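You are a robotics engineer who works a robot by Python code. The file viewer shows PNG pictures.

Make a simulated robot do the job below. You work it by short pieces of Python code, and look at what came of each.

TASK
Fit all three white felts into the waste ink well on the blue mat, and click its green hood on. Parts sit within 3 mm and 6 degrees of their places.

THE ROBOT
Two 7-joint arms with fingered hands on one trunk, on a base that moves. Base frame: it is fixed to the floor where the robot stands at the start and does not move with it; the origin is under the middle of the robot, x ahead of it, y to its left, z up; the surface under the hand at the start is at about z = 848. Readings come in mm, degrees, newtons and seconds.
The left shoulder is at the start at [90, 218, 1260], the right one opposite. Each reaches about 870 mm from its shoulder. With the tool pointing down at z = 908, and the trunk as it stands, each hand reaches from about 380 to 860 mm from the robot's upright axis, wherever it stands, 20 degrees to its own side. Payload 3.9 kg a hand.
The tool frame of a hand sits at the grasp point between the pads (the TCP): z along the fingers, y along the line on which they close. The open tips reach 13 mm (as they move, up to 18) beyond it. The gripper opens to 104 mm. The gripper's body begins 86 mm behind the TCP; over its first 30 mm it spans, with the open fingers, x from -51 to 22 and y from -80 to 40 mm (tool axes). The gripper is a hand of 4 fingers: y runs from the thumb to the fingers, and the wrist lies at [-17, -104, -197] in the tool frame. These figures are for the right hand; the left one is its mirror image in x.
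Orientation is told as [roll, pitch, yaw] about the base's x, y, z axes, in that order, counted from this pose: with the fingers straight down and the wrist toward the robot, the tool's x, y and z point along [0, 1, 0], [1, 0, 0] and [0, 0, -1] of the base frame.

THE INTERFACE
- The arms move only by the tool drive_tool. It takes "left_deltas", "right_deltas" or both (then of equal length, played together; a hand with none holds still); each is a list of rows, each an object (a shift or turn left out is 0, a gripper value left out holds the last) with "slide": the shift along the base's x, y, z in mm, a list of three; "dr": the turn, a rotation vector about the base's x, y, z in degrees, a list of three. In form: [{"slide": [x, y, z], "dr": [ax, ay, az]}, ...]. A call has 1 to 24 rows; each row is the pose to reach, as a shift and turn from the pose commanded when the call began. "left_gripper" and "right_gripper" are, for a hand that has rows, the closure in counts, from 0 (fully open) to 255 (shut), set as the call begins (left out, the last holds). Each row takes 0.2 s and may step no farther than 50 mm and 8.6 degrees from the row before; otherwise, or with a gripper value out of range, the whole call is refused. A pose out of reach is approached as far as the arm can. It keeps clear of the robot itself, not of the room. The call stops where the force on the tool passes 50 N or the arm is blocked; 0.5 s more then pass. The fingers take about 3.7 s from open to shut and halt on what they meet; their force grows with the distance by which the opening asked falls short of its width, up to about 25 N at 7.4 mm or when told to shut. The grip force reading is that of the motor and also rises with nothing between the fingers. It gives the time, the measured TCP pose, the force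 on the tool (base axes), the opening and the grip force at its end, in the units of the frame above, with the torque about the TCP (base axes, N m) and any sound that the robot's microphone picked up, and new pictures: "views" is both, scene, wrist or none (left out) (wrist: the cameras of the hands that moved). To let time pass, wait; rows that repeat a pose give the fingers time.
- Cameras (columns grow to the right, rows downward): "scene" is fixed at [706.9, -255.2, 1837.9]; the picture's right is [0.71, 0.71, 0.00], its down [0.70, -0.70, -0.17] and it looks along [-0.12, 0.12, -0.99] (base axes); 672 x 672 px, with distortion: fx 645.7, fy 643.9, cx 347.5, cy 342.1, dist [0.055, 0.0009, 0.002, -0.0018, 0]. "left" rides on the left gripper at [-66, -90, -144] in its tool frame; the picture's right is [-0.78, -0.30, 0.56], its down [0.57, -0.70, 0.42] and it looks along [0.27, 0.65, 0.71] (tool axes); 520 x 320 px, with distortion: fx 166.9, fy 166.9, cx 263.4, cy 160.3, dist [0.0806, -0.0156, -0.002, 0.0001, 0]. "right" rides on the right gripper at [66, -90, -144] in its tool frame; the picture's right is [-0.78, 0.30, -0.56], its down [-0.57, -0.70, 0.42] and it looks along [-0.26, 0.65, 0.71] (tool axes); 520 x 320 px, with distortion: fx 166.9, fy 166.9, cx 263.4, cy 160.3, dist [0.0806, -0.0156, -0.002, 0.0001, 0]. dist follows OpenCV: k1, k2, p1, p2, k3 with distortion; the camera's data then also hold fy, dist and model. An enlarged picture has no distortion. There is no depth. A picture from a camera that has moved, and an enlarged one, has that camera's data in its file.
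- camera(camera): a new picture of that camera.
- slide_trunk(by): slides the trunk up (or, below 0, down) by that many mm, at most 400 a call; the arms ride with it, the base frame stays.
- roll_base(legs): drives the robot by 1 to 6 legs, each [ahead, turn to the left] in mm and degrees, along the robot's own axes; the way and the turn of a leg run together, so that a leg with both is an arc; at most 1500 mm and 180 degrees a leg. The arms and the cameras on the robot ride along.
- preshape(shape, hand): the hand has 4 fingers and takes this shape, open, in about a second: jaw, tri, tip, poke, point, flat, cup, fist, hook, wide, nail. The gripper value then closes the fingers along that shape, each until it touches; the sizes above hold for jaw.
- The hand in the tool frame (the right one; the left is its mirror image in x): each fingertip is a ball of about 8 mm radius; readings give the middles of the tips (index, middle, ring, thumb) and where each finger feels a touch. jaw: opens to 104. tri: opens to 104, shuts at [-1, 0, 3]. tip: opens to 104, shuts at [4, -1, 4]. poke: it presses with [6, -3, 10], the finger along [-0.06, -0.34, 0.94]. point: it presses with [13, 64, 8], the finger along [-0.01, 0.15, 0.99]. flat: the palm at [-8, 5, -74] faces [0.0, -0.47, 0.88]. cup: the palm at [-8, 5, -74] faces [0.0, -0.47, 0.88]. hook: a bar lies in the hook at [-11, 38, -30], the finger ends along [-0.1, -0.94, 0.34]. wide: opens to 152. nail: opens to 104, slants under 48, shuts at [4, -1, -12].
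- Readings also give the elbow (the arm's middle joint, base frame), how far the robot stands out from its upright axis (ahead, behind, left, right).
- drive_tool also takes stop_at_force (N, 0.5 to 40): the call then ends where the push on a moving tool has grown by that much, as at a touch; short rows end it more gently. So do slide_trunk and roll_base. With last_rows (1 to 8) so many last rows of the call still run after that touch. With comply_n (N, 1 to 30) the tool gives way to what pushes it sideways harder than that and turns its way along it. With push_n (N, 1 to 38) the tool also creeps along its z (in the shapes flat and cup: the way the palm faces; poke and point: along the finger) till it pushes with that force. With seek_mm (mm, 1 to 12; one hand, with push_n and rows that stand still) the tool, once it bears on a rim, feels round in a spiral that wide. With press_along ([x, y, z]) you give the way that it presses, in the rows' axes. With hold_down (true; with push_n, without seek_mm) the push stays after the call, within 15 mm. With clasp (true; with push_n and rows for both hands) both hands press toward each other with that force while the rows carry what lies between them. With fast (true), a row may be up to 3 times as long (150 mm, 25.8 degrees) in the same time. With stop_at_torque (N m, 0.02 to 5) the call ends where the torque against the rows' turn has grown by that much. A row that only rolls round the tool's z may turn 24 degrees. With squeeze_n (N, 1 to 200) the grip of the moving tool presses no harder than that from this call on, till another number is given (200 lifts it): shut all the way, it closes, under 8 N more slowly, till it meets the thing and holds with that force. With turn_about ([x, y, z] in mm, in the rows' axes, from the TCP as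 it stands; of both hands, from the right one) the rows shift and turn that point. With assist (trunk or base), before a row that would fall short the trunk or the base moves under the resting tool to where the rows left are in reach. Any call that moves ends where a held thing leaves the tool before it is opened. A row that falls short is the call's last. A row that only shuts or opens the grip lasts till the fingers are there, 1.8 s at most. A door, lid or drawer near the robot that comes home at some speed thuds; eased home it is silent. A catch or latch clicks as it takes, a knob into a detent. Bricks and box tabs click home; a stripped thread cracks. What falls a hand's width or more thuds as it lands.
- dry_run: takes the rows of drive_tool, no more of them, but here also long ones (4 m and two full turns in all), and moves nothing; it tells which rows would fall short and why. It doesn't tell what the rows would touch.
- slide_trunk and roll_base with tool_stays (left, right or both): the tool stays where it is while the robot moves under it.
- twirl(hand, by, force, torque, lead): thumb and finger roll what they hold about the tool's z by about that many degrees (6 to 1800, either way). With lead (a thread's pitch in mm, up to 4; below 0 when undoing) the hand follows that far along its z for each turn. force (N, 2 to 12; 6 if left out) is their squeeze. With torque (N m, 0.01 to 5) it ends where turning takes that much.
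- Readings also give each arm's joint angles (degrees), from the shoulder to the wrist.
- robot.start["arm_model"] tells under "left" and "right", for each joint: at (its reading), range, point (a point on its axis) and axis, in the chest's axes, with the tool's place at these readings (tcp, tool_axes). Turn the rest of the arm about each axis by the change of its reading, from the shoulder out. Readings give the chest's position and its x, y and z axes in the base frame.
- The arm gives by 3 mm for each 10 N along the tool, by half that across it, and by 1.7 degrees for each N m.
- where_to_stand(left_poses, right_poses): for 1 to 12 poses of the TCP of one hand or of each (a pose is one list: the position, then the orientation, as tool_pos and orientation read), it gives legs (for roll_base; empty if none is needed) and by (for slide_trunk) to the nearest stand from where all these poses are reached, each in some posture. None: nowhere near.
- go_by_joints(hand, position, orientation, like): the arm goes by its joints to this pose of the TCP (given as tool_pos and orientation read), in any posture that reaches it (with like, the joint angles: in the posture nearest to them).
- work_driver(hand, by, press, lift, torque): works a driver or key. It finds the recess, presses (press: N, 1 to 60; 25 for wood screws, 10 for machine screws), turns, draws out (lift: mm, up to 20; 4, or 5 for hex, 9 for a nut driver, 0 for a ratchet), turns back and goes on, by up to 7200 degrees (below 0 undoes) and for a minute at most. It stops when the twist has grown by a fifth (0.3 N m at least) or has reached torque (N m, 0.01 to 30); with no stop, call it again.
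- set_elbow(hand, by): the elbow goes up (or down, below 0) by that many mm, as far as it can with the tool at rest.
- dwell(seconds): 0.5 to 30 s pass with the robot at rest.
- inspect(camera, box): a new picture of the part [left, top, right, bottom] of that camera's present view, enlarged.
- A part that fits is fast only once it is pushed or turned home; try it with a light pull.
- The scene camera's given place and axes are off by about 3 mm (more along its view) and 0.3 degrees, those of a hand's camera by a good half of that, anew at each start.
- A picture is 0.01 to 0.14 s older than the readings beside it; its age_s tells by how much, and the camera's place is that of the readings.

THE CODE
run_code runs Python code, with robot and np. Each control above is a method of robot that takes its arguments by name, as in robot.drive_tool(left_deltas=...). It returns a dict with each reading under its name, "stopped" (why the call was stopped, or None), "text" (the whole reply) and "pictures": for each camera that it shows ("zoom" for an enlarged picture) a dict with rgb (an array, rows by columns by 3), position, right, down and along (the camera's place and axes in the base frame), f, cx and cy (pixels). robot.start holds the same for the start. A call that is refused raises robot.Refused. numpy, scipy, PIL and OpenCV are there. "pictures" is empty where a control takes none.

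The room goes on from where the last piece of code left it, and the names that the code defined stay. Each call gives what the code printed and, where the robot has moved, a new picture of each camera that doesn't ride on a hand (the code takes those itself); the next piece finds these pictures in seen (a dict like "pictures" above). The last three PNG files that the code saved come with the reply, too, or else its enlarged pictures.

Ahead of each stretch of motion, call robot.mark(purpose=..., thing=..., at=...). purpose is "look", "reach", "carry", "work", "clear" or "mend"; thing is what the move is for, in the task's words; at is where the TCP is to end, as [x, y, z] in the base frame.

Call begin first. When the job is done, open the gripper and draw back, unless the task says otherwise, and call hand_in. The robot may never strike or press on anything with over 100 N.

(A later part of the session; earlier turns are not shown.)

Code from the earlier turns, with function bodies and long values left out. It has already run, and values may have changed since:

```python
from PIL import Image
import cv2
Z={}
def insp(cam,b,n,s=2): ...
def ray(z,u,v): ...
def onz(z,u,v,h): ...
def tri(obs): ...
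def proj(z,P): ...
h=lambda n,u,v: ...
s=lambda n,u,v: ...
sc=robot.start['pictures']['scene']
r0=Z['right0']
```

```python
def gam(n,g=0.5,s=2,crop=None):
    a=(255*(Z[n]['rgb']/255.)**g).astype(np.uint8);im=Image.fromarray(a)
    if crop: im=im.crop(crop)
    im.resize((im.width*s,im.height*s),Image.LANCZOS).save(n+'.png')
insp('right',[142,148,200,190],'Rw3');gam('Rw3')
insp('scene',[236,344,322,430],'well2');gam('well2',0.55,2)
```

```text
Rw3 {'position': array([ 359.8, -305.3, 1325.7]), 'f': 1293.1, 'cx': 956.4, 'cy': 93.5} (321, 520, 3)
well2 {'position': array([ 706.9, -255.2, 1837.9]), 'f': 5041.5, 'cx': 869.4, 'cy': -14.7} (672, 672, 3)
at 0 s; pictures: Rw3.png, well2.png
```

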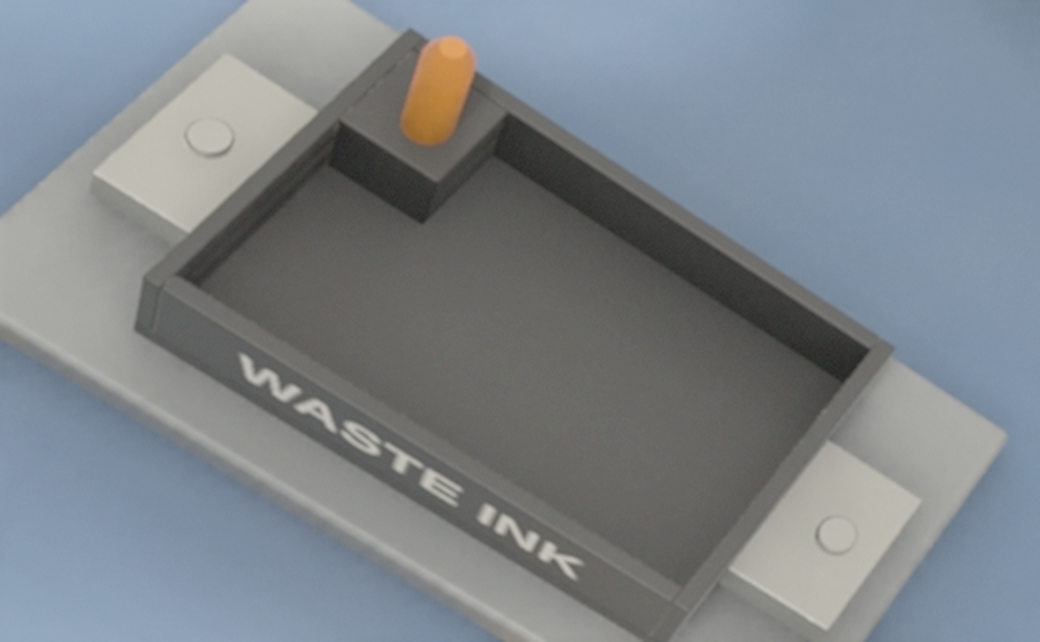

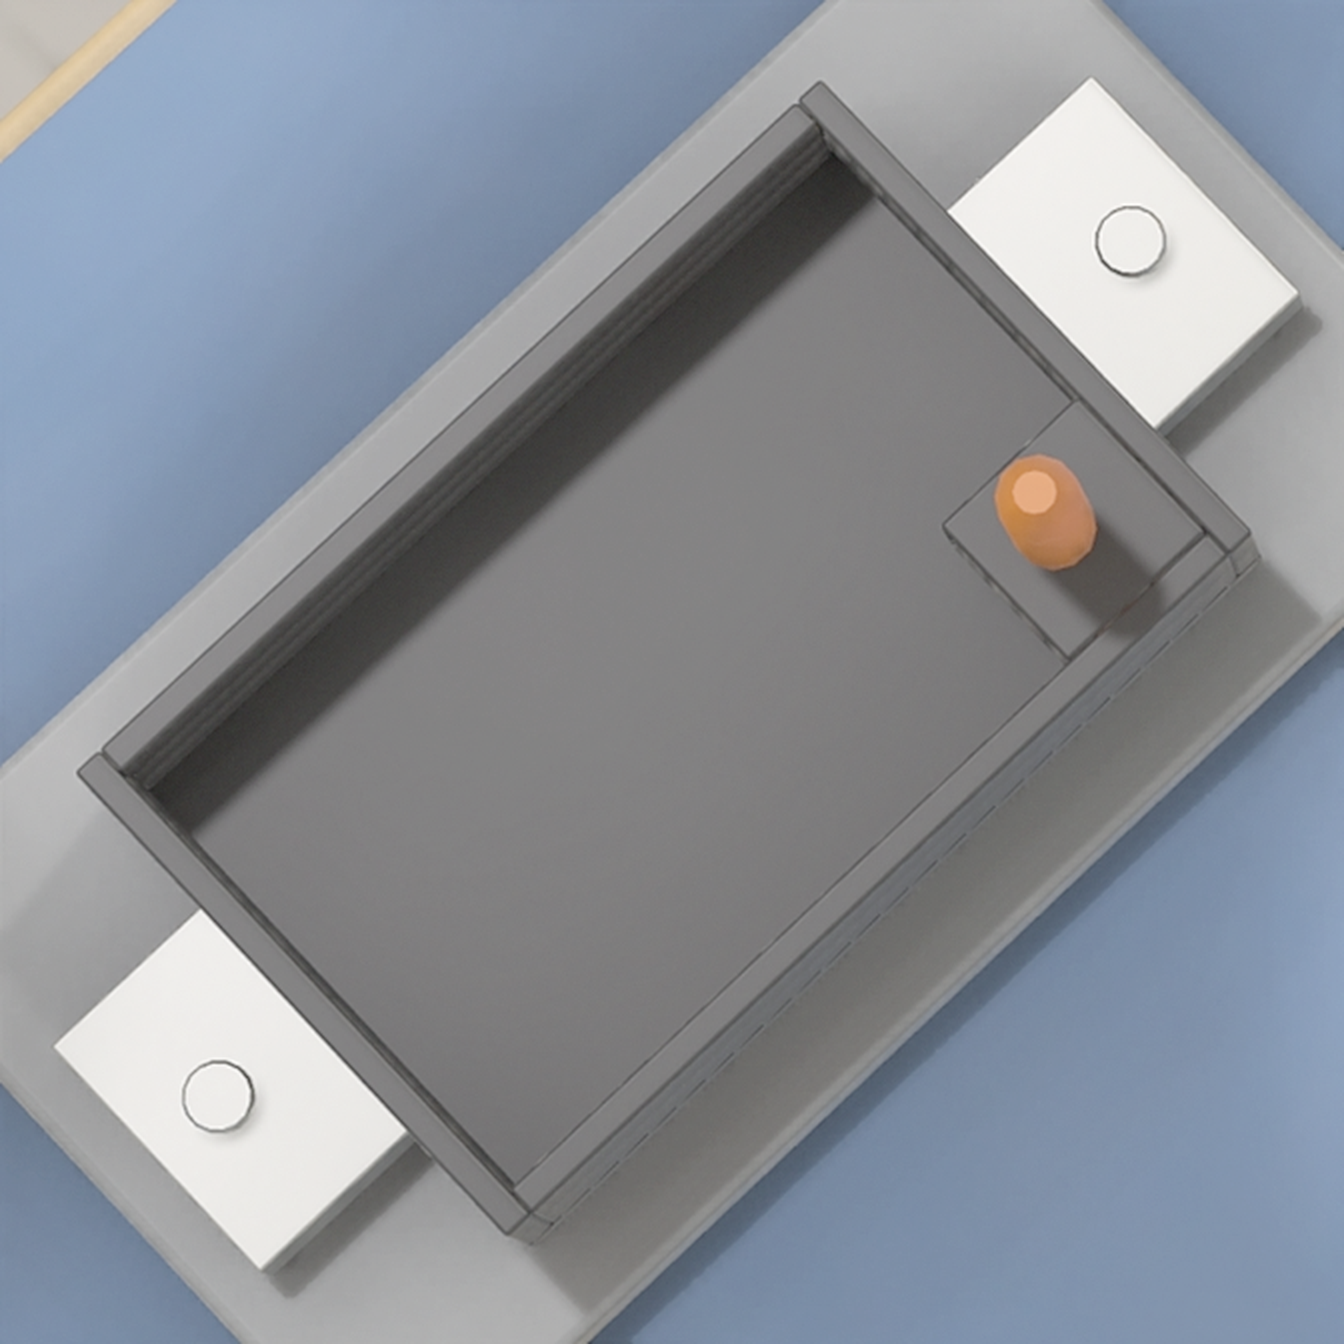

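```python
from scipy.optimize import least_squares
from scipy.spatial.transform import Rotation as Rot
POLY=dict(Z=[(0,0),(1,0),(1,1),(2,1),(2,3),(1,3),(1,2),(0,2)],P=[(1,0),(4,0),(4,2),(2,2),(2,1),(1,1)],V=[(4,0),(5,0),(5,3),(2,3),(2,2),(4,2)])
def Rz(a): return Rot.from_euler('z',a,degrees=True).as_matrix()
def Rv(v): return Rot.from_rotvec(np.radians(v)).as_matrix()
def fpoly(n,p,g):
    Q=np.array([((Y-1.5)*p,(2.5-X)*p) for X,Y in POLY[n]]);out=[]
    for i in range(len(Q)):
        a=Q[i]-Q[i-1];b=Q[(i+1)%len(Q)]-Q[i];a/=np.linalg.norm(a);b/=np.linalg.norm(b)
        out.append(Q[i]+g*(np.array([-a[1],a[0]])+np.array([-b[1],b[0]])))
    return np.array(out)
M0=dict(tz=848,H=30,p=18,g=.5,Zx=745,Zy=-226,Za=16,Px=890,Py=-232,Pa=-14,Vx=765,Vy=-425,Va=161,
 Wx=562,Wy=-255,Wa=-.7,rim=871,flo=855,plate=852,WL=48,WW=31,t=3,ty=3,pox=9,poy=27,pinx=18,piny=36,pinz=900,
 Hx=753,Hy=-293,Ha=75.5,HH=16,HL=49,HW=31,hox=18,hoy=36,kL=20,kW=6,kH=10)
for c in 'SLR':
    for k in range(6): M0[c+str(k)]=0.
def W(m,n,q): return Rz(m[n+'a'])@np.array(q,float)+[m[n+'x'],m[n+'y'],0]
def F(n,XY,top=1):
    i=POLY[n].index(XY)
    return lambda m:W(m,n,[*fpoly(n,m['p'],m['g'])[i],m['tz']+top*m['H']])
wo=lambda a,b,z='rim':lambda m:W(m,'W',[a*m['WW'],b*m['WL'],m[z]])
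wi=lambda a,b,z='rim':lambda m:W(m,'W',[a*(m['WW']-m['t']),b*(m['WL']-m['ty']),m[z]])
po=lambda z='rim':lambda m:W(m,'W',[m['pox'],m['poy'],m[z]])
poL=lambda z='rim':lambda m:W(m,'W',[m['pox'],m['WL']-m['ty'],m[z]])
poF=lambda z='rim':lambda m:W(m,'W',[m['WW']-m['t'],m['poy'],m[z]])
pin=lambda m:W(m,'W',[m['pinx'],m['piny'],m['pinz']])
hc=lambda a,b,top=1:lambda m:W(m,'H',[a*m['HW'],b*m['HL'],m['tz']+top*m['HH']])
hole=lambda m:W(m,'H',[m['hox'],m['hoy'],m['tz']+m['HH']])
kc=lambda a,b,top=1:lambda m:W(m,'H',[a*m['kW'],b*m['kL'],m['tz']+m['HH']+top*m['kH']])
OB=[]
def add(cam,n,sc_,L):
    for f,u,v in L: OB.append((cam,n,f,u/sc_,v/sc_))
add('S','S',1,[(F('Z',(0,0)),224,122),(F('Z',(1,0)),162,235),(F('Z',(1,1)),283,301),(F('Z',(2,1)),217,424),(F('Z',(2,3)),451,555),(F('Z',(1,3)),513,440),(F('Z',(1,2)),393,372),(F('Z',(0,2)),457,252)])
add('S','P',1,[(F('P',(1,0)),485,108),(F('P',(4,0)),139,328),(F('P',(4,2)),287,572),(F('P',(2,2)),514,424),(F('P',(2,1)),438,295),(F('P',(1,1)),555,221),(F('P',(1,0),0),443,88),(F('P',(4,0),0),110,303)])
add('S','V',1,[(F('V',(5,3)),415,127),(F('V',(2,3)),62,308),(F('V',(2,2)),114,424),(F('V',(4,2)),355,301),(F('V',(4,0)),473,551),(F('V',(5,0)),586,493),(F('V',(5,3),0),427,95)])
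add('L','LV',2,[(F('V',(5,3)),444,402),(F('V',(5,0)),232,230),(F('V',(4,0)),370,162),(F('V',(4,2)),524,277),(F('V',(2,2)),870,123),(F('V',(2,3)),958,181),(F('V',(5,3),0),391,566),(F('V',(5,0),0),192,387),(F('V',(2,3),0),866,370)])
add('L','LPS',2,[(F('Z',(0,0)),646,535),(F('Z',(1,0)),691,487),(F('Z',(0,2)),517,482),(F('Z',(1,3)),502,409),(F('Z',(2,3)),545,365),(F('Z',(2,1)),669,409),(F('Z',(0,0),0),648,593),
 (F('P',(1,0)),281,208),(F('P',(1,1)),261,181),(F('P',(2,2)),294,121),(F('P',(4,2)),400,61),(F('P',(4,0)),446,119),(F('P',(1,0),0),298,268),(F('P',(4,0),0),457,186)])
add('S','hood',1,[(hc(1,1),341,92),(hc(-1,1),119,224),(hc(-1,-1),325,587),(hc(1,-1),548,452),(hole,320,172),(kc(1,1),325,271),(kc(-1,1),280,298),(kc(-1,-1),366,445),(kc(1,-1),408,420)])
add('L','Lhood2',2,[(hc(1,1),452,559),(hc(-1,1),895,386),(hc(-1,-1),537,64),(hc(1,-1),176,237),(hole,501,470),(hc(1,1,0),447,614),(hc(-1,1,0),871,451),(kc(1,1),511,333),(kc(-1,1),592,295),(kc(-1,-1),461,170),(kc(1,-1),386,209),(kc(1,1,0),507,365)])
add('S','well2',2,[(wo(-1,1),822,80),(wo(1,1),1252,533),(wo(1,-1),509,1234),(wo(-1,-1),77,773),(wi(-1,1),820,123),(wi(1,1),1208,533),(wi(1,-1),514,1188),(wi(-1,-1),122,772),(po(),943,527),(poL(),1077,399),(poF(),1071,660),(pin,1035,492)])
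add('R','Rw3',2,[(wo(-1,1),144,278),(wo(1,1),411,29),(wo(1,-1),893,348),(wi(1,-1),868,350),(wi(-1,1),177,276),(po(),437,181),(po('flo'),424,221),(poL(),341,120),(poL('flo'),331,163),(poF(),508,114),(poF('flo'),495,154),(pin,452,47),(wo(-1,1,'plate'),135,328)])
add('R','Rwell2',2,[(wo(-1,-1),655,497),(wo(-1,-1,'plate'),640,521),(hc(-1,1),981,94),(hc(-1,1,0),963,117)])
add('L','Lw3',2,[(wo(1,1),302,274),(wi(1,1),365,279),(po(),771,324),(poL(),559,425),(poF(),571,180),(pin,694,187),(wo(1,1,'plate'),251,353)])
add('L','Lw4',2,[(wo(-1,1),871,569),(wi(-1,1),874,544),(wo(-1,1,'plate'),822,598)])
def corr(z,m,c):
    R=Rv([m[c+'3'],m[c+'4'],m[c+'5']]);y=dict(z)
    y['position']=z['position']+[m[c+'0'],m[c+'1'],m[c+'2']]
    for k in('right','down','along'): y[k]=R@z[k]
    return y
keys=list(M0)
def res(x):
    m=dict(zip(keys,x));r=[]
    for c,n,f,u,v in OB:
        z=corr(Z[n],m,c);P=f(m);d=np.linalg.norm(P-z['position'])
        r+=list((proj(z,P)[0]-[u,v])*((P-z['position'])@z['along'])/z['f']/0.3)
    for c,sp,sa in(('S',2.5,.3),('L',1.6,.18),('R',1.6,.18)):
        r+=[m[c+'0']/sp,m[c+'1']/sp,m[c+'2']/sp/(2 if c=='S' else 1)]+[m[c+str(k)]/sa for k in(3,4,5)]
    r.append((m['tz']-848)/1.5)
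    return np.array(r)
so=least_squares(res,[M0[k] for k in keys]);M=dict(zip(keys,so.x));sd=np.sqrt(np.diag(np.linalg.inv(so.jac.T@so.jac)))
print(np.sqrt(np.mean(so.fun**2)));print({k:(round(float(M[k]),2),round(float(e),2)) for k,e in zip(keys,sd)})
```

```text
2.168804543971679
{'tz': (850.3, 1.35), 'H': (30.93, 0.2), 'p': (17.79, 0.08), 'g': (0.65, 0.06), 'Zx': (739.56, 1.61), 'Zy': (-222.39, 1.38), 'Za': (16.01, 0.21), 'Px': (889.77, 2.02), 'Py': (-228.71, 1.52), 'Pa': (-13.21, 0.21), 'Vx': (770.44, 1.78), 'Vy': (-429.86, 1.71), 'Va': (161.47, 0.18), 'Wx': (562.8, 1.33), 'Wy': (-252.29, 1.32), 'Wa': (-1.16, 0.14), 'rim': (879.04, 1.32), 'flo': (863.22, 1.43), 'plate': (858.31, 1.42), 'WL': (47.88, 0.18), 'WW': (30.02, 0.12), 't': (2.91, 0.11), 'ty': (3.21, 0.11), 'pox': (9.44, 0.12), 'poy': (27.05, 0.15), 'pinx': (16.77, 0.18), 'piny': (34.83, 0.22), 'pinz': (907.61, 1.31), 'Hx': (752.39, 1.67), 'Hy': (-287.78, 1.45), 'Ha': (75.48, 0.15), 'HH': (16.36, 0.26), 'HL': (49.05, 0.2), 'HW': (30.75, 0.13), 'hox': (16.43, 0.21), 'hoy': (36.63, 0.27), 'kL': (19.04, 0.13), 'kW': (5.93, 0.09), 'kH': (13.31, 0.28), 'S0': (-8.71, 2.0), 'S1': (2.34, 2.06), 'S2': (-8.2, 2.56), 'S3': (0.16, 0.14), 'S4': (-0.38, 0.13), 'S5': (0.1, 0.12), 'L0': (2.53, 1.21), 'L1': (-2.04, 1.27), 'L2': (-4.29, 1.07), 'L3': (0.02, 0.06), 'L4': (-0.18, 0.08), 'L5': (0.08, 0.12), 'R0': (1.04, 1.25), 'R1': (1.08, 1.3), 'R2': (2.52, 1.21), 'R3': (0.01, 0.13), 'R4': (-0.35, 0.13), 'R5': (-0.02, 0.12)}
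at 0 s; pictures: none, as the robot has not moved
```

```python
r=so.fun[:2*len(OB)].reshape(-1,2)*.3
import itertools
for n,g in itertools.groupby(zip(OB,r),lambda a:a[0][1]):
    print(n,[tuple(np.round(a[1],1).tolist()) for a in g])
print({k:v for k,v in Z['LV'].items() if k!='rgb'})
print(robot.inspect(camera='left',box=[450,22,520,72])['text'])
```

```text
S [(0.0, 0.1), (0.2, -0.0), (0.1, 0.1), (0.1, -0.1), (-0.0, -0.1), (-0.2, 0.2), (-0.3, 0.2), (-0.2, 0.1)]
P [(-0.1, 0.1), (0.1, 0.5), (0.1, -0.0), (0.2, -0.1), (0.0, 0.5), (0.1, 0.2), (0.1, -0.1), (0.0, 0.0)]
V [(-0.0, 0.1), (0.1, 0.0), (0.3, 0.0), (0.3, -0.1), (0.1, -0.0), (-0.1, -0.0), (-0.1, -0.0)]
LV [(0.1, -0.1), (-0.1, -0.4), (0.1, 0.0), (-0.2, 0.0), (-0.1, 0.2), (0.2, -0.1), (-0.1, -0.2), (0.3, 0.4), (0.3, 0.0)]
LPS [(-0.2, -0.0), (0.1, -0.1), (0.1, 0.1), (-0.0, 0.3), (-0.4, 0.1), (0.2, -0.0), (-0.1, 0.2), (-0.3, 0.4), (0.1, -0.3), (0.0, -0.1), (-0.1, 0.2), (0.3, 0.2), (0.2, 0.7), (0.4, 0.5)]
hood [(1.0, 1.3), (0.9, 1.3), (1.4, 2.4), (1.7, 2.1), (-0.1, 0.3), (-1.3, -1.7), (-0.9, -1.9), (-1.8, -2.6), (-1.4, -2.9)]
Lhood2 [(-0.9, -0.3), (-1.3, -0.5), (-2.0, -0.6), (-1.7, -1.0), (-0.0, 0.4), (-1.3, -0.9), (-1.1, -1.2), (1.5, -0.2), (1.6, 0.3), (2.0, 0.2), (2.0, -0.6), (0.9, 2.8)]
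well2 [(-0.1, -0.1), (0.1, -0.1), (-0.2, 0.2), (-0.1, -0.1), (-0.2, 0.1), (-0.1, 0.1), (-0.3, 0.1), (0.0, -0.1), (0.0, 0.0), (0.2, 0.1), (-0.0, 0.2), (0.2, -0.1)]
Rw3 [(0.1, -0.1), (-0.3, 0.1), (-0.1, -0.1), (0.0, -0.2), (0.1, -0.0), (0.2, 0.3), (0.0, 0.2), (0.1, 0.1), (-0.1, -0.2), (-0.0, -0.2), (-0.4, -0.2), (-0.0, 0.1), (0.1, 0.1)]
Rwell2 [(0.3, -0.3), (-0.5, 0.1), (0.3, -0.2), (0.3, 0.2)]
Lw3 [(-0.2, 0.1), (0.1, 0.1), (0.3, -0.1), (-0.1, -0.1), (-0.2, 0.1), (0.1, -0.1), (0.1, -0.2)]
Lw4 [(-0.0, -0.0), (-0.2, 0.1), (0.1, -0.1)]
{'position': array([ 514.3,  -44.6, 1268.5]), 'right': array([-0.3 , -0.77, -0.56]), 'down': array([-0.7 ,  0.57, -0.42]), 'along': array([ 0.65,  0.27, -0.71]), 'f': 1147.0, 'cx': -1125.5, 'cy': 866.2, 'age_s': 0.043}
6.87 times; it has an f, cx and cy of its own
at 0 s; pictures: 024_zoom.png
```

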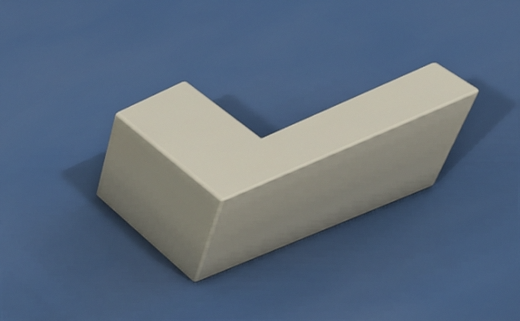

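```python
M0.update(kx=0,ky=-5)
kc=lambda a,b,top=1:lambda m:W(m,'H',[m['kx']+a*m['kW'],m['ky']+b*m['kL'],m['tz']+m['HH']+top*m['kH']])
OB=[o for o in OB if o[1] not in('hood','Lhood2')]
add('S','hood',1,[(hc(1,1),341,92),(hc(-1,1),119,224),(hc(-1,-1),325,587),(hc(1,-1),548,452),(hole,320,172),(kc(1,1),325,271),(kc(-1,1),280,298),(kc(-1,-1),366,445),(kc(1,-1),408,420)])
add('L','Lhood2',2,[(hc(1,1),452,559),(hc(-1,1),895,386),(hc(-1,-1),537,64),(hc(1,-1),176,237),(hole,501,470),(hc(1,1,0),447,614),(hc(-1,1,0),871,451),(kc(1,1),511,333),(kc(-1,1),592,295),(kc(-1,-1),461,170),(kc(1,-1),386,209),(kc(1,1,0),507,365)])
keys=list(M0)
so=least_squares(res,[M0[k] for k in keys]);M=dict(zip(keys,so.x));sd=np.sqrt(np.diag(np.linalg.inv(so.jac.T@so.jac)))
print(np.sqrt(np.mean(so.fun**2)));print({k:(round(float(M[k]),2),round(float(e),2)) for k,e in zip(keys,sd)})
d=robot.dry_run(right_deltas=[{'slide':[285,170,-200],'dr':[0,0,-74]},{'slide':[285,170,-300],'dr':[0,0,-74]}])
print(d)
d=robot.where_to_stand(right_poses=[[735,-198,883,0,0,-74],[562,-225,895,0,0,-91],[760,-435,883,0,0,-109],[550,-288,895,0,0,89],[880,-235,883,0,0,-13],[553,-262,895,0,0,-1],[757,-290,880,0,0,75]])
print(d)
```

```text
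0.6142230535727606
{'tz': (848.05, 1.35), 'H': (30.84, 0.2), 'p': (17.92, 0.08), 'g': (0.63, 0.06), 'Zx': (738.71, 1.61), 'Zy': (-222.68, 1.38), 'Za': (15.96, 0.21), 'Px': (889.77, 2.01), 'Py': (-229.11, 1.52), 'Pa': (-13.25, 0.21), 'Vx': (769.59, 1.78), 'Vy': (-431.79, 1.71), 'Va': (161.5, 0.18), 'Wx': (560.45, 1.34), 'Wy': (-252.73, 1.32), 'Wa': (-1.18, 0.14), 'rim': (876.67, 1.32), 'flo': (860.42, 1.44), 'plate': (855.86, 1.42), 'WL': (48.21, 0.18), 'WW': (30.25, 0.12), 't': (2.92, 0.11), 'ty': (3.22, 0.11), 'pox': (9.52, 0.12), 'poy': (27.24, 0.15), 'pinx': (17.05, 0.18), 'piny': (35.03, 0.22), 'pinz': (905.29, 1.31), 'Hx': (749.29, 1.67), 'Hy': (-288.13, 1.46), 'Ha': (75.42, 0.15), 'HH': (17.25, 0.26), 'HL': (48.79, 0.2), 'HW': (30.89, 0.13), 'hox': (16.83, 0.21), 'hoy': (34.89, 0.28), 'kL': (19.61, 0.13), 'kW': (6.01, 0.09), 'kH': (9.54, 0.34), 'S0': (-2.25, 2.02), 'S1': (0.53, 2.08), 'S2': (-3.1, 2.56), 'S3': (0.23, 0.14), 'S4': (0.08, 0.13), 'S5': (0.07, 0.12), 'L0': (1.14, 1.21), 'L1': (-0.28, 1.27), 'L2': (-3.0, 1.07), 'L3': (-0.03, 0.06), 'L4': (-0.01, 0.08), 'L5': (0.02, 0.12), 'R0': (-0.22, 1.26), 'R1': (0.06, 1.3), 'R2': (3.27, 1.21), 'R3': (0.05, 0.13), 'R4': (-0.09, 0.13), 'R5': (0.0, 0.12), 'kx': (-0.1, 0.14), 'ky': (-5.21, 0.18)}
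{'stopped': None, 'text': 'every row is in reach\nright fingertips at the last pose, as now bent (base frame): [[763.0, -255.0, 880.0], [742.0, -262.0, 879.0], [718.0, -268.0, 883.0], [719.0, -144.0, 882.0]]', 'every row is in reach': '', 'right fingertips at the last pose, as now bent (base frame)': [[763.0, -255.0, 880.0], [742.0, -262.0, 879.0], [718.0, -268.0, 883.0], [719.0, -144.0, 882.0]], 'pictures': {}}
{'stopped': None, 'text': 'legs: [[0.0, 18.4], [237.2, 0.0], [0.0, -18.4]]\nby: -100.0', 'legs': [[0.0, 18.4], [237.2, 0.0], [0.0, -18.4]], 'by': -100.0, 'pictures': {}}
at 0 s; pictures: scene
```

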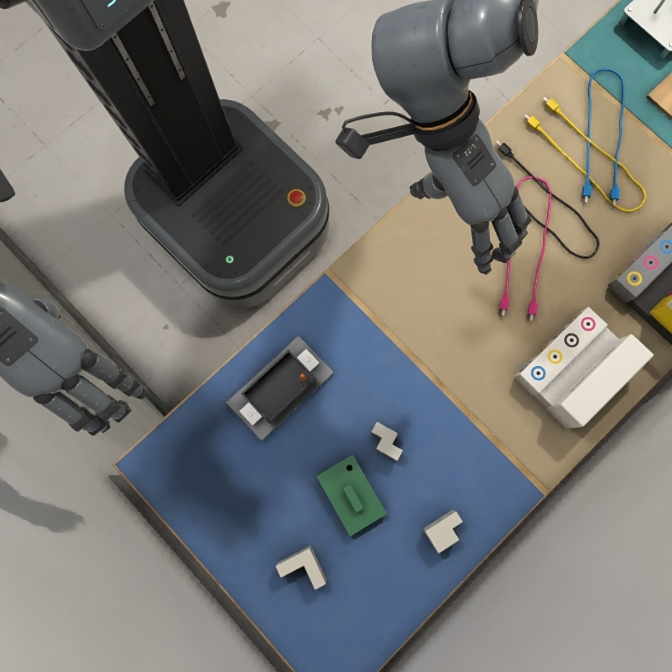

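```python
AM=robot.start['arm_model']['right']
q0=np.array(AM['at']);RNG=np.array(AM['range']);PT=np.array(AM['point']);AX=np.array(AM['axis']);AX/=np.linalg.norm(AX,axis=1)[:,None]
R0=np.array([[0,1,0],[1,0,0],[0,0,-1.]]).T
def rot(a,t):
    K=np.array([[0,-a[2],a[1]],[a[2],0,-a[0]],[-a[1],a[0],0]]);return np.eye(3)+np.sin(t)*K+(1-np.cos(t))*K@K
def fk(q):
    R=np.eye(3);t=np.zeros(3);ps=[];ax=[]
    for i in range(7):
        ps.append(R@PT[i]+t);ax.append(R@AX[i])
        Ri=rot(AX[i],np.radians(q[i]-q0[i]));t=R@(PT[i]-Ri@PT[i])+t;R=R@Ri
    return R@np.array(AM['tcp'])+t,R@np.array(AM['tool_axes']).T,np.array(ps),np.array(ax)
def toolR(o): return Rot.from_euler('xyz',o,degrees=True).as_matrix()@R0
def ik(p,R,q,it=40,k=0.0):
    q=np.array(q,float)
    for _ in range(it):
        P,Rr,ps,ax=fk(q)
        e=np.r_[(p-P)/300,Rot.from_matrix(R@Rr.T).as_rotvec()]
        J=np.r_[np.cross(ax,P-ps).T/300,ax.T]
        Ji=J.T@np.linalg.inv(J@J.T+1e-4*np.eye(6))
        g=np.exp(-(q-RNG[:,0])/15)-np.exp(-(RNG[:,1]-q)/15)
        dq=np.degrees(Ji@e)+(k if _<it-4 else 0)*(np.eye(7)-Ji@J)@g
        dq*=min(1,15/max(1e-9,abs(dq).max()))
        q=np.clip(q+dq,RNG[:,0],RNG[:,1])
        if k==0 and np.linalg.norm(e)<1e-4: break
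    P,Rr,ps,ax=fk(q)
    return q,np.linalg.norm(p-P)+np.degrees(Rot.from_matrix(R@Rr.T).magnitude()),ps
WP=[('Zp',735,-198,880,-74),('Zw',556,-226,892,-91),('Zup',556,-226,960,-91),('Vp',795,-402,880,-108.5),('Vup',795,-402,960,-108.5),('Vup2',548,-288,960,89),('Vw',548,-288,892,89),('Pup',880,-245,960,-13),('Pp',878,-236,880,-13),('Pw',551,-262,892,-1),('Hp',755,-290,878,75),('Hup',560,-258,960,-1),('Hw',560,-258,906,-1)]
def sim(bx,by,bh,dz,verbose=False,WP=WP,k=10):
    C=np.array([bx,by,1243+dz]);Rb=Rz(bh);q=q0.copy();P,Rr,_,_=fk(q);cur=np.r_[Rb@P+C,bh];worst=999;ey=0
    for n,*w in WP:
        w=np.array(w,float);N=int(max(np.linalg.norm(w[:3]-cur[:3])/80,abs(w[3]-cur[3])/20))+1;me=0;mm=999;e2=0
        for s_ in np.linspace(0,1,N+1)[1:]:
            c=cur+(w-cur)*s_
            q,e,ps=ik(Rb.T@(c[:3]-C),Rb.T@toolR([0,0,c[3]]),q,14,k)
            el=Rb@ps[3]+C;me=max(me,e);mm=min(mm,(q-RNG[:,0]).min(),(RNG[:,1]-q).min());e2=min(e2,el[1])
        cur=w
        if n!=WP[0][0]: worst=min(worst,mm-me)
        ey=min(ey,e2)
        if verbose: print(n,q.round(0),'err',round(me,1),'margin',round(mm),'elbow',el.round(0),round(e2))
    return round(worst,1),round(ey)
sim(225,75,0,-100,True);print()
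sim(200,50,25,0,True)
```

```text
Zp [  50.   68.  -63.  125.   50. -112.  137.] err 0.0 margin 3 elbow [ 475. -380. 1098.] -424
Zw [  52.   99.  -71.  144.   67. -108.  168.] err 119.4 margin 0 elbow [ 372. -425. 1201.] -425
Zup [  59.  108.  -57.  144.   86. -109.  163.] err 129.3 margin 0 elbow [ 340. -421. 1241.] -421
Vp [ 70.  75. -85.  91.  70. -98. 140.] err 18.0 margin 0 elbow [ 482. -381. 1169.] -422
Vup [  85.   80.  -93.   93.   77. -102.  137.] err 0.0 margin 13 elbow [ 474. -379. 1218.] -381
Vup2 [ 89. 132. -95. 132. 140. -73. -83.] err 0.0 margin 2 elbow [ 223. -406. 1243.] -422
Vw [  83.  126. -102.  131.  137.  -62.  -89.] err 0.0 margin 13 elbow [ 250. -413. 1246.] -413
Pup [ 78.  82. -84. 106.  62. -56.  67.] err 0.0 margin 15 elbow [ 461. -390. 1206.] -421
Pp [ 70.  78. -86. 104.  51. -51.  75.] err 0.0 margin 38 elbow [ 473. -387. 1172.] -389
Pw [ 37. 147. -92. 144. -11. -12. 110.] err 124.9 margin 0 elbow [ 209. -339. 1342.] -424
Hp [ 38.  84. -52.  77. -49.  68.  93.] err 0.0 margin 5 elbow [ 406. -420. 1130.] -431
Hup [ 33. 147. -70. 144. -35.   5. 153.] err 46.5 margin 0 elbow [ 226. -334. 1354.] -431
Hw [ 22. 147. -70. 144. -36.  -8. 150.] err 44.8 margin 0 elbow [ 251. -331. 1364.] -331

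Zp [  -9.   68.  -20.  125.   30. -107.  135.] err 0.0 margin 1 elbow [ 464. -365. 1125.] -382
Zw [ -45.   65.   -8.  144.   24. -115.  157.] err 49.8 margin 0 elbow [ 342. -403. 1157.] -403
Zup [ -56.   67.   13.  144.   36. -115.  156.] err 119.5 margin 0 elbow [ 327. -413. 1199.] -413
Vp [ -4.  85. -22.  93.  59. -93. 143.] err 10.6 margin 0 elbow [ 495. -376. 1207.] -413
Vup [-10. 102. -17. 100.  74. -91. 143.] err 0.0 margin 23 elbow [ 495. -374. 1291.] -379
Vup2 [  35.  145. -111.  124.   -8.   51.   33.] err 62.0 margin 0 elbow [ 363. -338. 1435.] -372
Vw [  34.  132. -116.  120.    0.   43.   23.] err 0.0 margin 15 elbow [ 408. -361. 1398.] -361
Pup [  70.  111. -106.  114.   45.  -37.   88.] err 0.0 margin 14 elbow [ 497. -363. 1331.] -377
Pp [  57.  101. -104.  106.   29.  -32.  106.] err 0.0 margin 33 elbow [ 532. -351. 1300.] -357
Pw [  35.  139. -124.  138.  -66.  -30.  164.] err 0.0 margin 6 elbow [ 380. -352. 1416.] -372
Hp [ -66.  147.  -19.   78. -116.  -63.  172.] err 111.4 margin 0 elbow [ 583. -239. 1367.] -343
Hup [  25.  147. -107.  144.  -83.  -19.  172.] err 72.8 margin 0 elbow [ 374. -321. 1453.] -321
Hw [  32.  141. -119.  140.  -64.  -28.  165.] err 0.0 margin 4 elbow [ 377. -343. 1429.] -343
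at 0 s; pictures: none, as the robot has not moved
```

```python
zs=corr(Z['wall1'],M,'S')
for uv in [(0,72),(468,590)]: print('foot',onz(zs,*uv,0))
for uv in [(0,112),(447,607)]: print('top',onz(zs,*uv,80))
WB=[('Vup',795,-402,940,-108.5),('Vp',795,-402,880,-108.5),('Vup',795,-402,950,-108.5),('Vm',670,-345,950,-10),('Vup2',548,-288,950,89),('Vw',548,-288,892,89),('up',548,-288,940,89),
('Zup',728,-200,940,106),('Zp',728,-200,880,106),('Zup',728,-200,950,106),('Zup2',556,-226,950,89),('Zw',556,-226,892,89),('up',556,-226,940,89),('Pup',878,-236,930,-13),('Pp',878,-236,880,-13),('Pup',878,-236,950,-13),('Pup2',551,-262,950,-1),('Pw',551,-262,900,-1),('Hup',755,-290,940,75),('Hp',755,-290,878,75),('Hup',755,-290,950,75),('Hup2',560,-258,960,-1),('Hw',560,-258,906,-1)]
def dry(bx,by,bh,dz,WP):
    cur=np.array(robot.start['right_tool_pos']);rows=[]
    for n,x,y,z,a in WP:
        p=Rz(bh).T@np.array([x-bx,y-by,z-dz])
        rows.append({'slide':(p-cur).tolist(),'dr':[0,0,a-bh]})
    return robot.dry_run(right_deltas=rows)['text'].split('right fingertips')[0]
for st in [(150,60,0,-80),(170,60,0,-30),(120,25,20,-50),(100,25,25,-50),(130,30,25,0),(80,25,35,-50)]:
    print(st,dry(*st,WB))
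```

```text
foot [-493.14 -498.88    0.  ]
foot [ 264.67 -515.63    0.  ]
top [-408.07 -515.42   80.  ]
top [ 281.69 -529.58   80.  ]
(150, 60, 0, -80) right hand would fall short: row 17, 19, 20, 21, 22 (row 17: joint 2, 4 at its end (1 is at the shoulder); short by 22.0 mm and 1.0 degrees; another posture of the arm reaches the last pose; with assist the robot looks for a place from which the rows are in reach)

(170, 60, 0, -30) right hand would fall short: row 17, 19, 20, 21, 22, 23 (row 17: joint 1, 4 at its end (1 is at the shoulder); short by 31.0 mm and 1.0 degrees; another posture of the arm reaches the last pose; with assist the robot looks for a place from which the rows are in reach)

(120, 25, 20, -50) right hand would fall short: row 17, 18, 19, 22, 23 (row 17: joint 1, 4 at its end (1 is at the shoulder); short by 70.0 mm and 3.0 degrees; another posture of the arm reaches the last pose; with assist the robot looks for a place from which the rows are in reach)

(100, 25, 25, -50) right hand would fall short: row 17, 18, 19, 22, 23 (row 17: joint 1, 4 at its end (1 is at the shoulder); short by 60.0 mm and 2.0 degrees; another posture of the arm reaches the last pose; with assist the robot looks for a place from which the rows are in reach)

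(130, 30, 25, 0) right hand would fall short: row 17, 18, 22, 23 (row 17: joint 1, 4 at its end (1 is at the shoulder); short by 60.0 mm and 2.0 degrees; another posture of the arm reaches the last pose; with assist the robot looks for a place from which the rows are in reach)

(80, 25, 35, -50) right hand would fall short: row 17, 18, 22, 23 (row 17: joint 1, 4 at its end (1 is at the shoulder); short by 56.0 mm and 2.0 degrees; another posture of the arm reaches the last pose; with assist the robot looks for a place from which the rows are in reach)
at 0 s; pictures: scene
```

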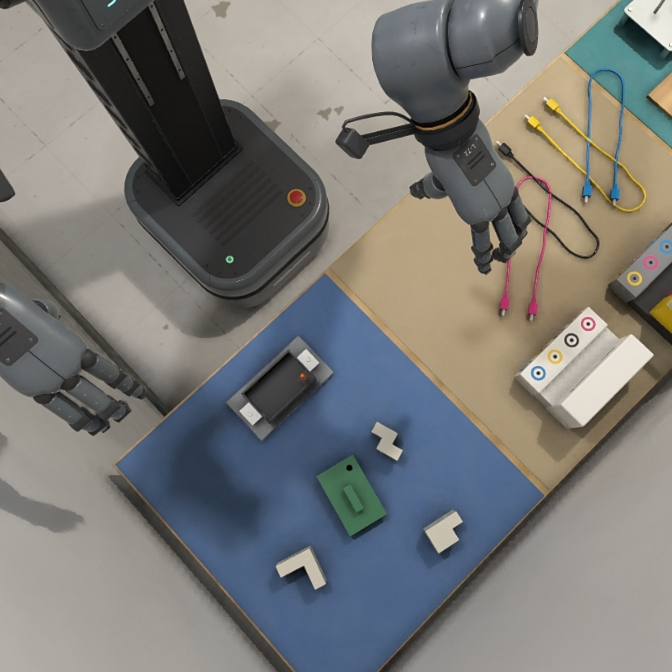

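```python
import time,re
WB=[('Vup',795,-402,930,-108.5),('Vp',795,-402,880,-108.5),('Vup',795,-402,935,-108.5),('Vm',670,-345,935,-10),('Vup2',548,-288,930,89),('Vw',548,-288,892,89),('up',548,-288,935,89),
('Zup',728,-200,935,106),('Zp',728,-200,880,106),('Zup',728,-200,945,106),('Zup2',556,-226,945,89),('Zw',556,-226,892,89),('up',556,-226,935,89),('Pup',878,-236,925,-13),('Pp',878,-236,880,-13),('Pup',878,-236,935,-13),('Pup2',551,-262,940,-1),('Pw',551,-262,900,-1),('Hup',755,-290,930,75),('Hp',755,-290,878,75),('Hup',755,-290,945,75),('Hup2',560,-258,945,-1),('Hw',560,-258,906,-1)]
t=time.time()
for bh,bx,by in [(0,140,100),(0,150,150),(0,170,200),(-15,200,130),(-15,215,180),(15,95,70),(15,105,120),(25,60,50)]:
  for dz in (-60,0,40):
    print((bx,by,bh,dz),dry(bx,by,bh,dz,WB).split('; another')[0].strip()[:170],round(time.time()-t))
```

```text
(140, 100, 0, -60) every row is in reach 0
(140, 100, 0, 0) every row is in reach 1
(140, 100, 0, 40) right hand would fall short: row 2 (row 2: the arm is stretched; short by 20.0 mm and 0.0 degrees 2
(150, 150, 0, -60) every row is in reach 2
(150, 150, 0, 0) every row is in reach 3
(150, 150, 0, 40) right hand would fall short: row 2, 19 (row 2: the arm is stretched; short by 43.0 mm and 0.0 degrees 5
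(170, 200, 0, -60) every row is in reach 6
(170, 200, 0, 0) every row is in reach 7
(170, 200, 0, 40) right hand would fall short: row 1, 2, 3, 19, 20, 21, 22 (row 1: the arm is stretched; short by 4.0 mm and 1.0 degrees 9
(200, 130, -15, -60) every row is in reach 10
(200, 130, -15, 0) every row is in reach 10
(200, 130, -15, 40) right hand would fall short: row 2 (row 2: the arm is stretched; short by 32.0 mm and 0.0 degrees 11
(215, 180, -15, -60) every row is in reach 12
(215, 180, -15, 0) every row is in reach 13
(215, 180, -15, 40) right hand would fall short: row 2, 20 (row 2: the arm is stretched; short by 45.0 mm and 0.0 degrees 14
(95, 70, 15, -60) every row is in reach 16
(95, 70, 15, 0) every row is in reach 16
(95, 70, 15, 40) every row is in reach 17
(105, 120, 15, -60) every row is in reach 17
(105, 120, 15, 0) every row is in reach 18
(105, 120, 15, 40) right hand would fall short: row 2, 19, 20, 21, 22 (row 2: the arm is stretched; short by 8.0 mm and 0.0 degrees 20
(60, 50, 25, -60) right hand would fall short: row 17 (row 17: joint 1, 4 at its end (1 is at the shoulder); short by 7.0 mm and 0.0 degrees 21
(60, 50, 25, 0) every row is in reach 21
(60, 50, 25, 40) right hand would fall short: row 19, 20, 21, 22 (row 19: joint 3 at its end (1 is at the shoulder); short by 168.0 mm and 61.0 degrees 24
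at 0 s; pictures: scene
```

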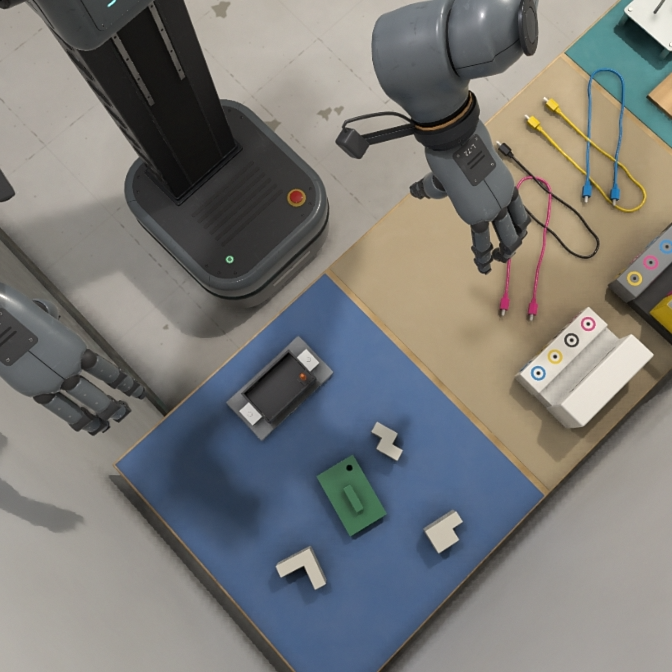

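```python
insp('scene',[532,0,672,140],'tl')
insp('left',[40,200,240,320],'tl2')
insp('right',[0,0,200,130],'tl3')
for dz in(-40,-20,0,20): print(dry(104,81,15,dz,WB))
sim(104,81,15,0,True,WB)
```

```text
tl {'position': array([ 706.9, -255.2, 1837.9]), 'f': 3143.1, 'cx': -885.4, 'cy': 1645.1} (672, 672, 3)
tl2 {'position': array([ 514.3,  -44.6, 1268.5]), 'f': 466.3, 'cx': 578.1, 'cy': -103.5} (321, 520, 3)
tl3 {'position': array([ 359.8, -305.3, 1325.7]), 'f': 434.8, 'cx': 645.1, 'cy': 390.9} (321, 520, 3)
every row is in reach

every row is in reach

every row is in reach

every row is in reach

Vup [ 44.  62. -46.  53.  46. -98. 120.] err 0.0 margin 10 elbow [ 464. -281. 1167.] -387
Vp [ 45.  57. -51.  45.  47. -91. 121.] err 0.0 margin 24 elbow [ 470. -262. 1151.] -262
Vup [ 46.  64. -51.  55.  50. -97. 122.] err 0.0 margin 18 elbow [ 464. -286. 1178.] -286
Vm [  9. 120. -60. 114.  21. -13. 106.] err 0.0 margin 27 elbow [ 308. -367. 1368.] -382
Vup2 [  50.  117. -102.  100.  -19.   56.   53.] err 0.0 margin 25 elbow [ 295. -380. 1345.] -381
Vw [  46.  112. -102.   97.  -15.   52.   48.] err 0.0 margin 35 elbow [ 313. -381. 1328.] -381
up [ 46. 118. -98. 100. -18.  56.  53.] err 0.0 margin 29 elbow [ 293. -379. 1348.] -379
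Zup [ 57.  78. -86.  56. -34.  78.  62.] err 0.0 margin 37 elbow [ 446. -319. 1239.] -377
Zp [ 53.  73. -87.  50. -32.  76.  58.] err 0.0 margin 39 elbow [ 455. -306. 1210.] -306
Zup [ 58.  79. -86.  57. -34.  79.  63.] err 0.0 margin 36 elbow [ 445. -320. 1244.] -320
Zup2 [ 40. 117. -87. 108. -21.  50.  62.] err 0.0 margin 30 elbow [ 299. -377. 1351.] -377
Zw [ 37. 110. -89. 104. -19.  45.  57.] err 0.0 margin 37 elbow [ 321. -381. 1323.] -381
up [ 38. 116. -86. 107. -21.  49.  61.] err 0.0 margin 31 elbow [ 304. -378. 1346.] -378
Pup [ 117.   65. -147.   80.  -18.    2.  172.] err 332.4 margin 0 elbow [ 477. -220. 1401.] -379
Pp [ 102.   62. -147.   73.    6.    2.  160.] err 223.3 margin 0 elbow [ 502. -220. 1345.] -220
Pup [ 156.   79. -147.  108.  -13.    2.  167.] err 684.3 margin 0 elbow [ 368. -272. 1476.] -272
Pup2 [ 120.  147. -141.  126. -119.   46.  172.] err 547.9 margin 0 elbow [ 178. -384. 1242.] -384
Pw [ 125.  147. -147.  123. -126.   45.  172.] err 92.6 margin 0 elbow [ 188. -384. 1228.] -384
Hup [  67.   84. -114.   54.   -6.   64.   67.] err 0.0 margin 2 elbow [ 433. -330. 1267.] -391
Hp [  58.   78. -109.   48.   -4.   63.   64.] err 0.0 margin 38 elbow [ 442. -321. 1230.] -321
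Hup [  63.   86. -106.   55.  -12.   65.   70.] err 0.0 margin 41 elbow [ 426. -336. 1267.] -336
Hup2 [ 30. 133. -88. 135. -17. -16. 130.] err 0.0 margin 9 elbow [ 252. -352. 1410.] -380
Hw [ 31. 125. -93. 131. -22. -20. 133.] err 0.0 margin 13 elbow [ 273. -368. 1380.] -368
at 0 s; pictures: scene, tl.png, tl2.png, tl3.png
```

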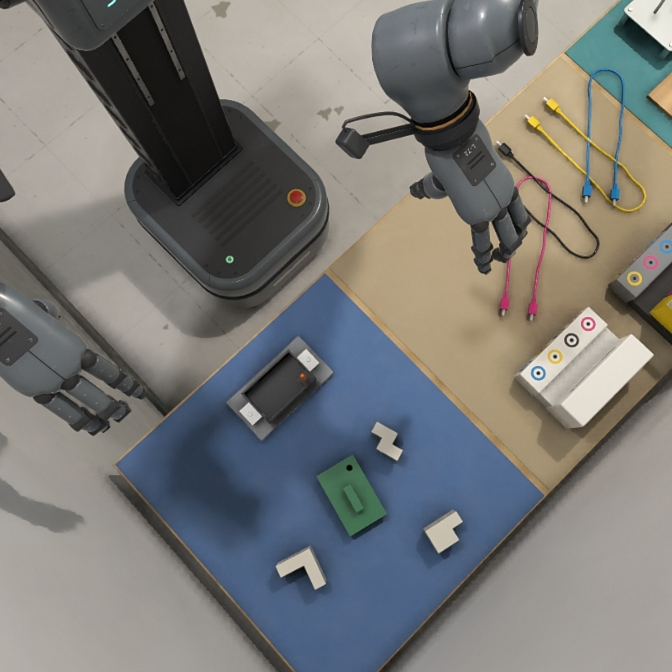

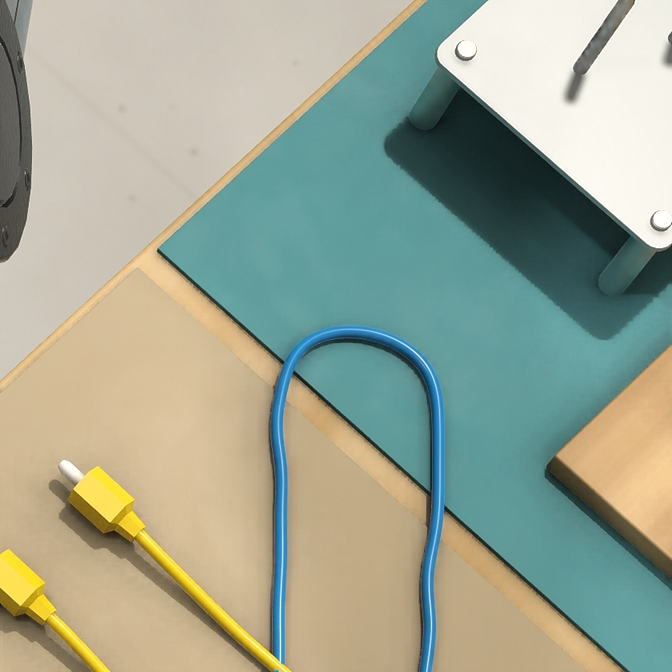

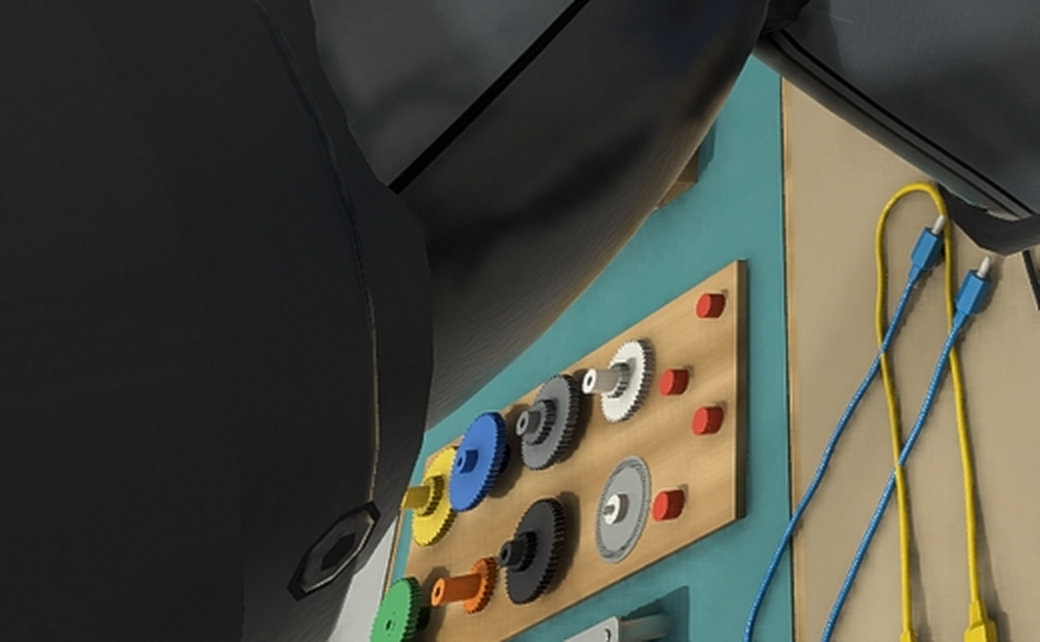

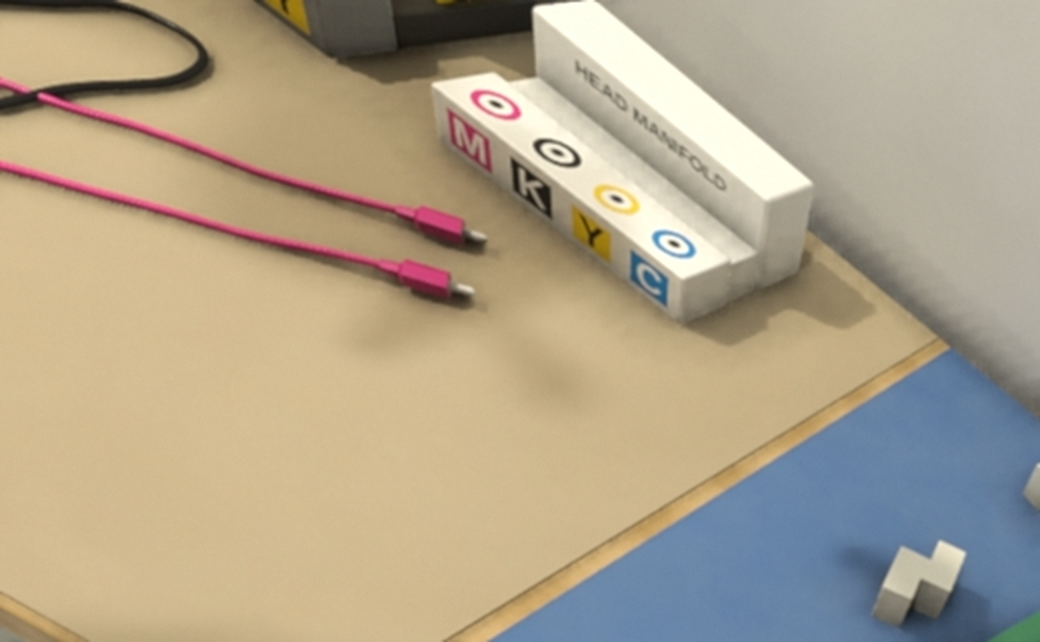

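```python
robot.mark(purpose='reach',thing='white felts (a stand in reach of them, away from the wall)',at=[636,-162,1184])
r=robot.roll_base(legs=[[15,42],[100,0],[18,-27]])
print(r['text'])
if not r['stopped']:
    r=robot.preshape(shape='tri',hand='right');print(r['text'])
    last=r
    z=robot.camera(camera='right')['pictures']['right'];Z['right1']=z
    Image.fromarray(z['rgb']).resize((1040,640),Image.LANCZOS).save('right.png')
    z=robot.camera(camera='left')['pictures']['left'];Z['left1']=z
    Image.fromarray(z['rgb']).resize((1040,640),Image.LANCZOS).save('left.png')
```

```text
time: 4.9
left_tool_pos: [688.4, 253.0, 1125.1]
left_orientation: [0.0, 0.0, 14.4]
left_wrist_force: [0.3, -0.1, 0.4]
left_torque: [-0.01, 0.01, 0.0]
left_width: 103.7
left_grip_force: 0.0
left_shape: jaw
left_fingertips: [[-12.5, 59.6, 3.4], [11.1, 60.4, 3.9], [35.0, 60.4, 0.4], [-0.2, -59.1, 1.6]]
left_joint angles: [84.1, 48.5, -61.2, 90.8, -117.5, 81.8, -120.8]
left_elbow: [360.2, 504.5, 1285.0]
right_tool_pos: [635.6, -165.9, 1182.9]
right_orientation: [0.1, 0.0, 14.4]
right_wrist_force: [0.0, -0.3, 0.1]
right_torque: [0.04, 0.01, 0.0]
right_width: 103.5
right_grip_force: 0.1
right_shape: jaw
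right_fingertips: [[11.7, 59.0, 3.5], [-10.8, 59.5, 4.1], [-35.3, 59.4, -0.6], [0.0, -60.2, 0.8]]
right_joint angles: [16.1, 49.6, 25.4, 135.4, 58.6, -115.0, 25.6]
right_elbow: [378.8, -308.3, 1080.5]
trunk travel left (down, up): [-696.0, 244.0]
robot x, y, heading: [107.1, 82.5, 14.2]
stands out: [683.0, 240.0, 413.0, 526.0]
chest position: [107.7, 82.3, 1242.9]
chest axes: [[0.9685, 0.2489, 0.0002], [-0.2489, 0.9685, 0.0007], [0.0, -0.0007, 1.0]]
time: 5.8
left_tool_pos: [688.6, 253.4, 1124.8]
left_orientation: [0.0, 0.0, 14.4]
left_wrist_force: [0.6, 0.0, -1.1]
left_torque: [0.04, 0.0, 0.0]
left_width: 103.7
left_grip_force: 0.1
left_shape: jaw
left_fingertips: [[-12.5, 59.6, 3.4], [11.1, 60.4, 3.9], [35.0, 60.4, 0.4], [-0.2, -59.1, 1.6]]
left_joint angles: [84.1, 48.5, -61.2, 90.8, -117.5, 81.8, -120.8]
left_elbow: [361.3, 502.2, 1284.7]
right_tool_pos: [636.0, -165.1, 1182.8]
right_orientation: [0.0, 0.0, 14.4]
right_wrist_force: [-0.3, -0.1, 0.1]
right_torque: [0.03, 0.01, -0.01]
right_width: 103.8
right_grip_force: 0.0
right_shape: tri
right_fingertips: [[11.7, 59.0, 3.5], [-10.8, 59.5, 4.1], [-29.8, -7.1, -52.1], [0.0, -60.2, 0.8]]
right_joint angles: [16.1, 49.6, 25.4, 135.5, 58.6, -115.0, 25.6]
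right_elbow: [378.8, -308.3, 1080.5]
trunk travel left (down, up): [-696.0, 244.0]
robot x, y, heading: [107.1, 82.5, 14.2]
stands out: [684.0, 240.0, 414.0, 525.0]
chest position: [106.7, 81.1, 1242.4]
chest axes: [[0.9687, 0.2484, -0.0002], [-0.2484, 0.9687, 0.0], [0.0002, 0.0, 1.0]]
at 6 s; pictures: scene, right.png, left.png
```

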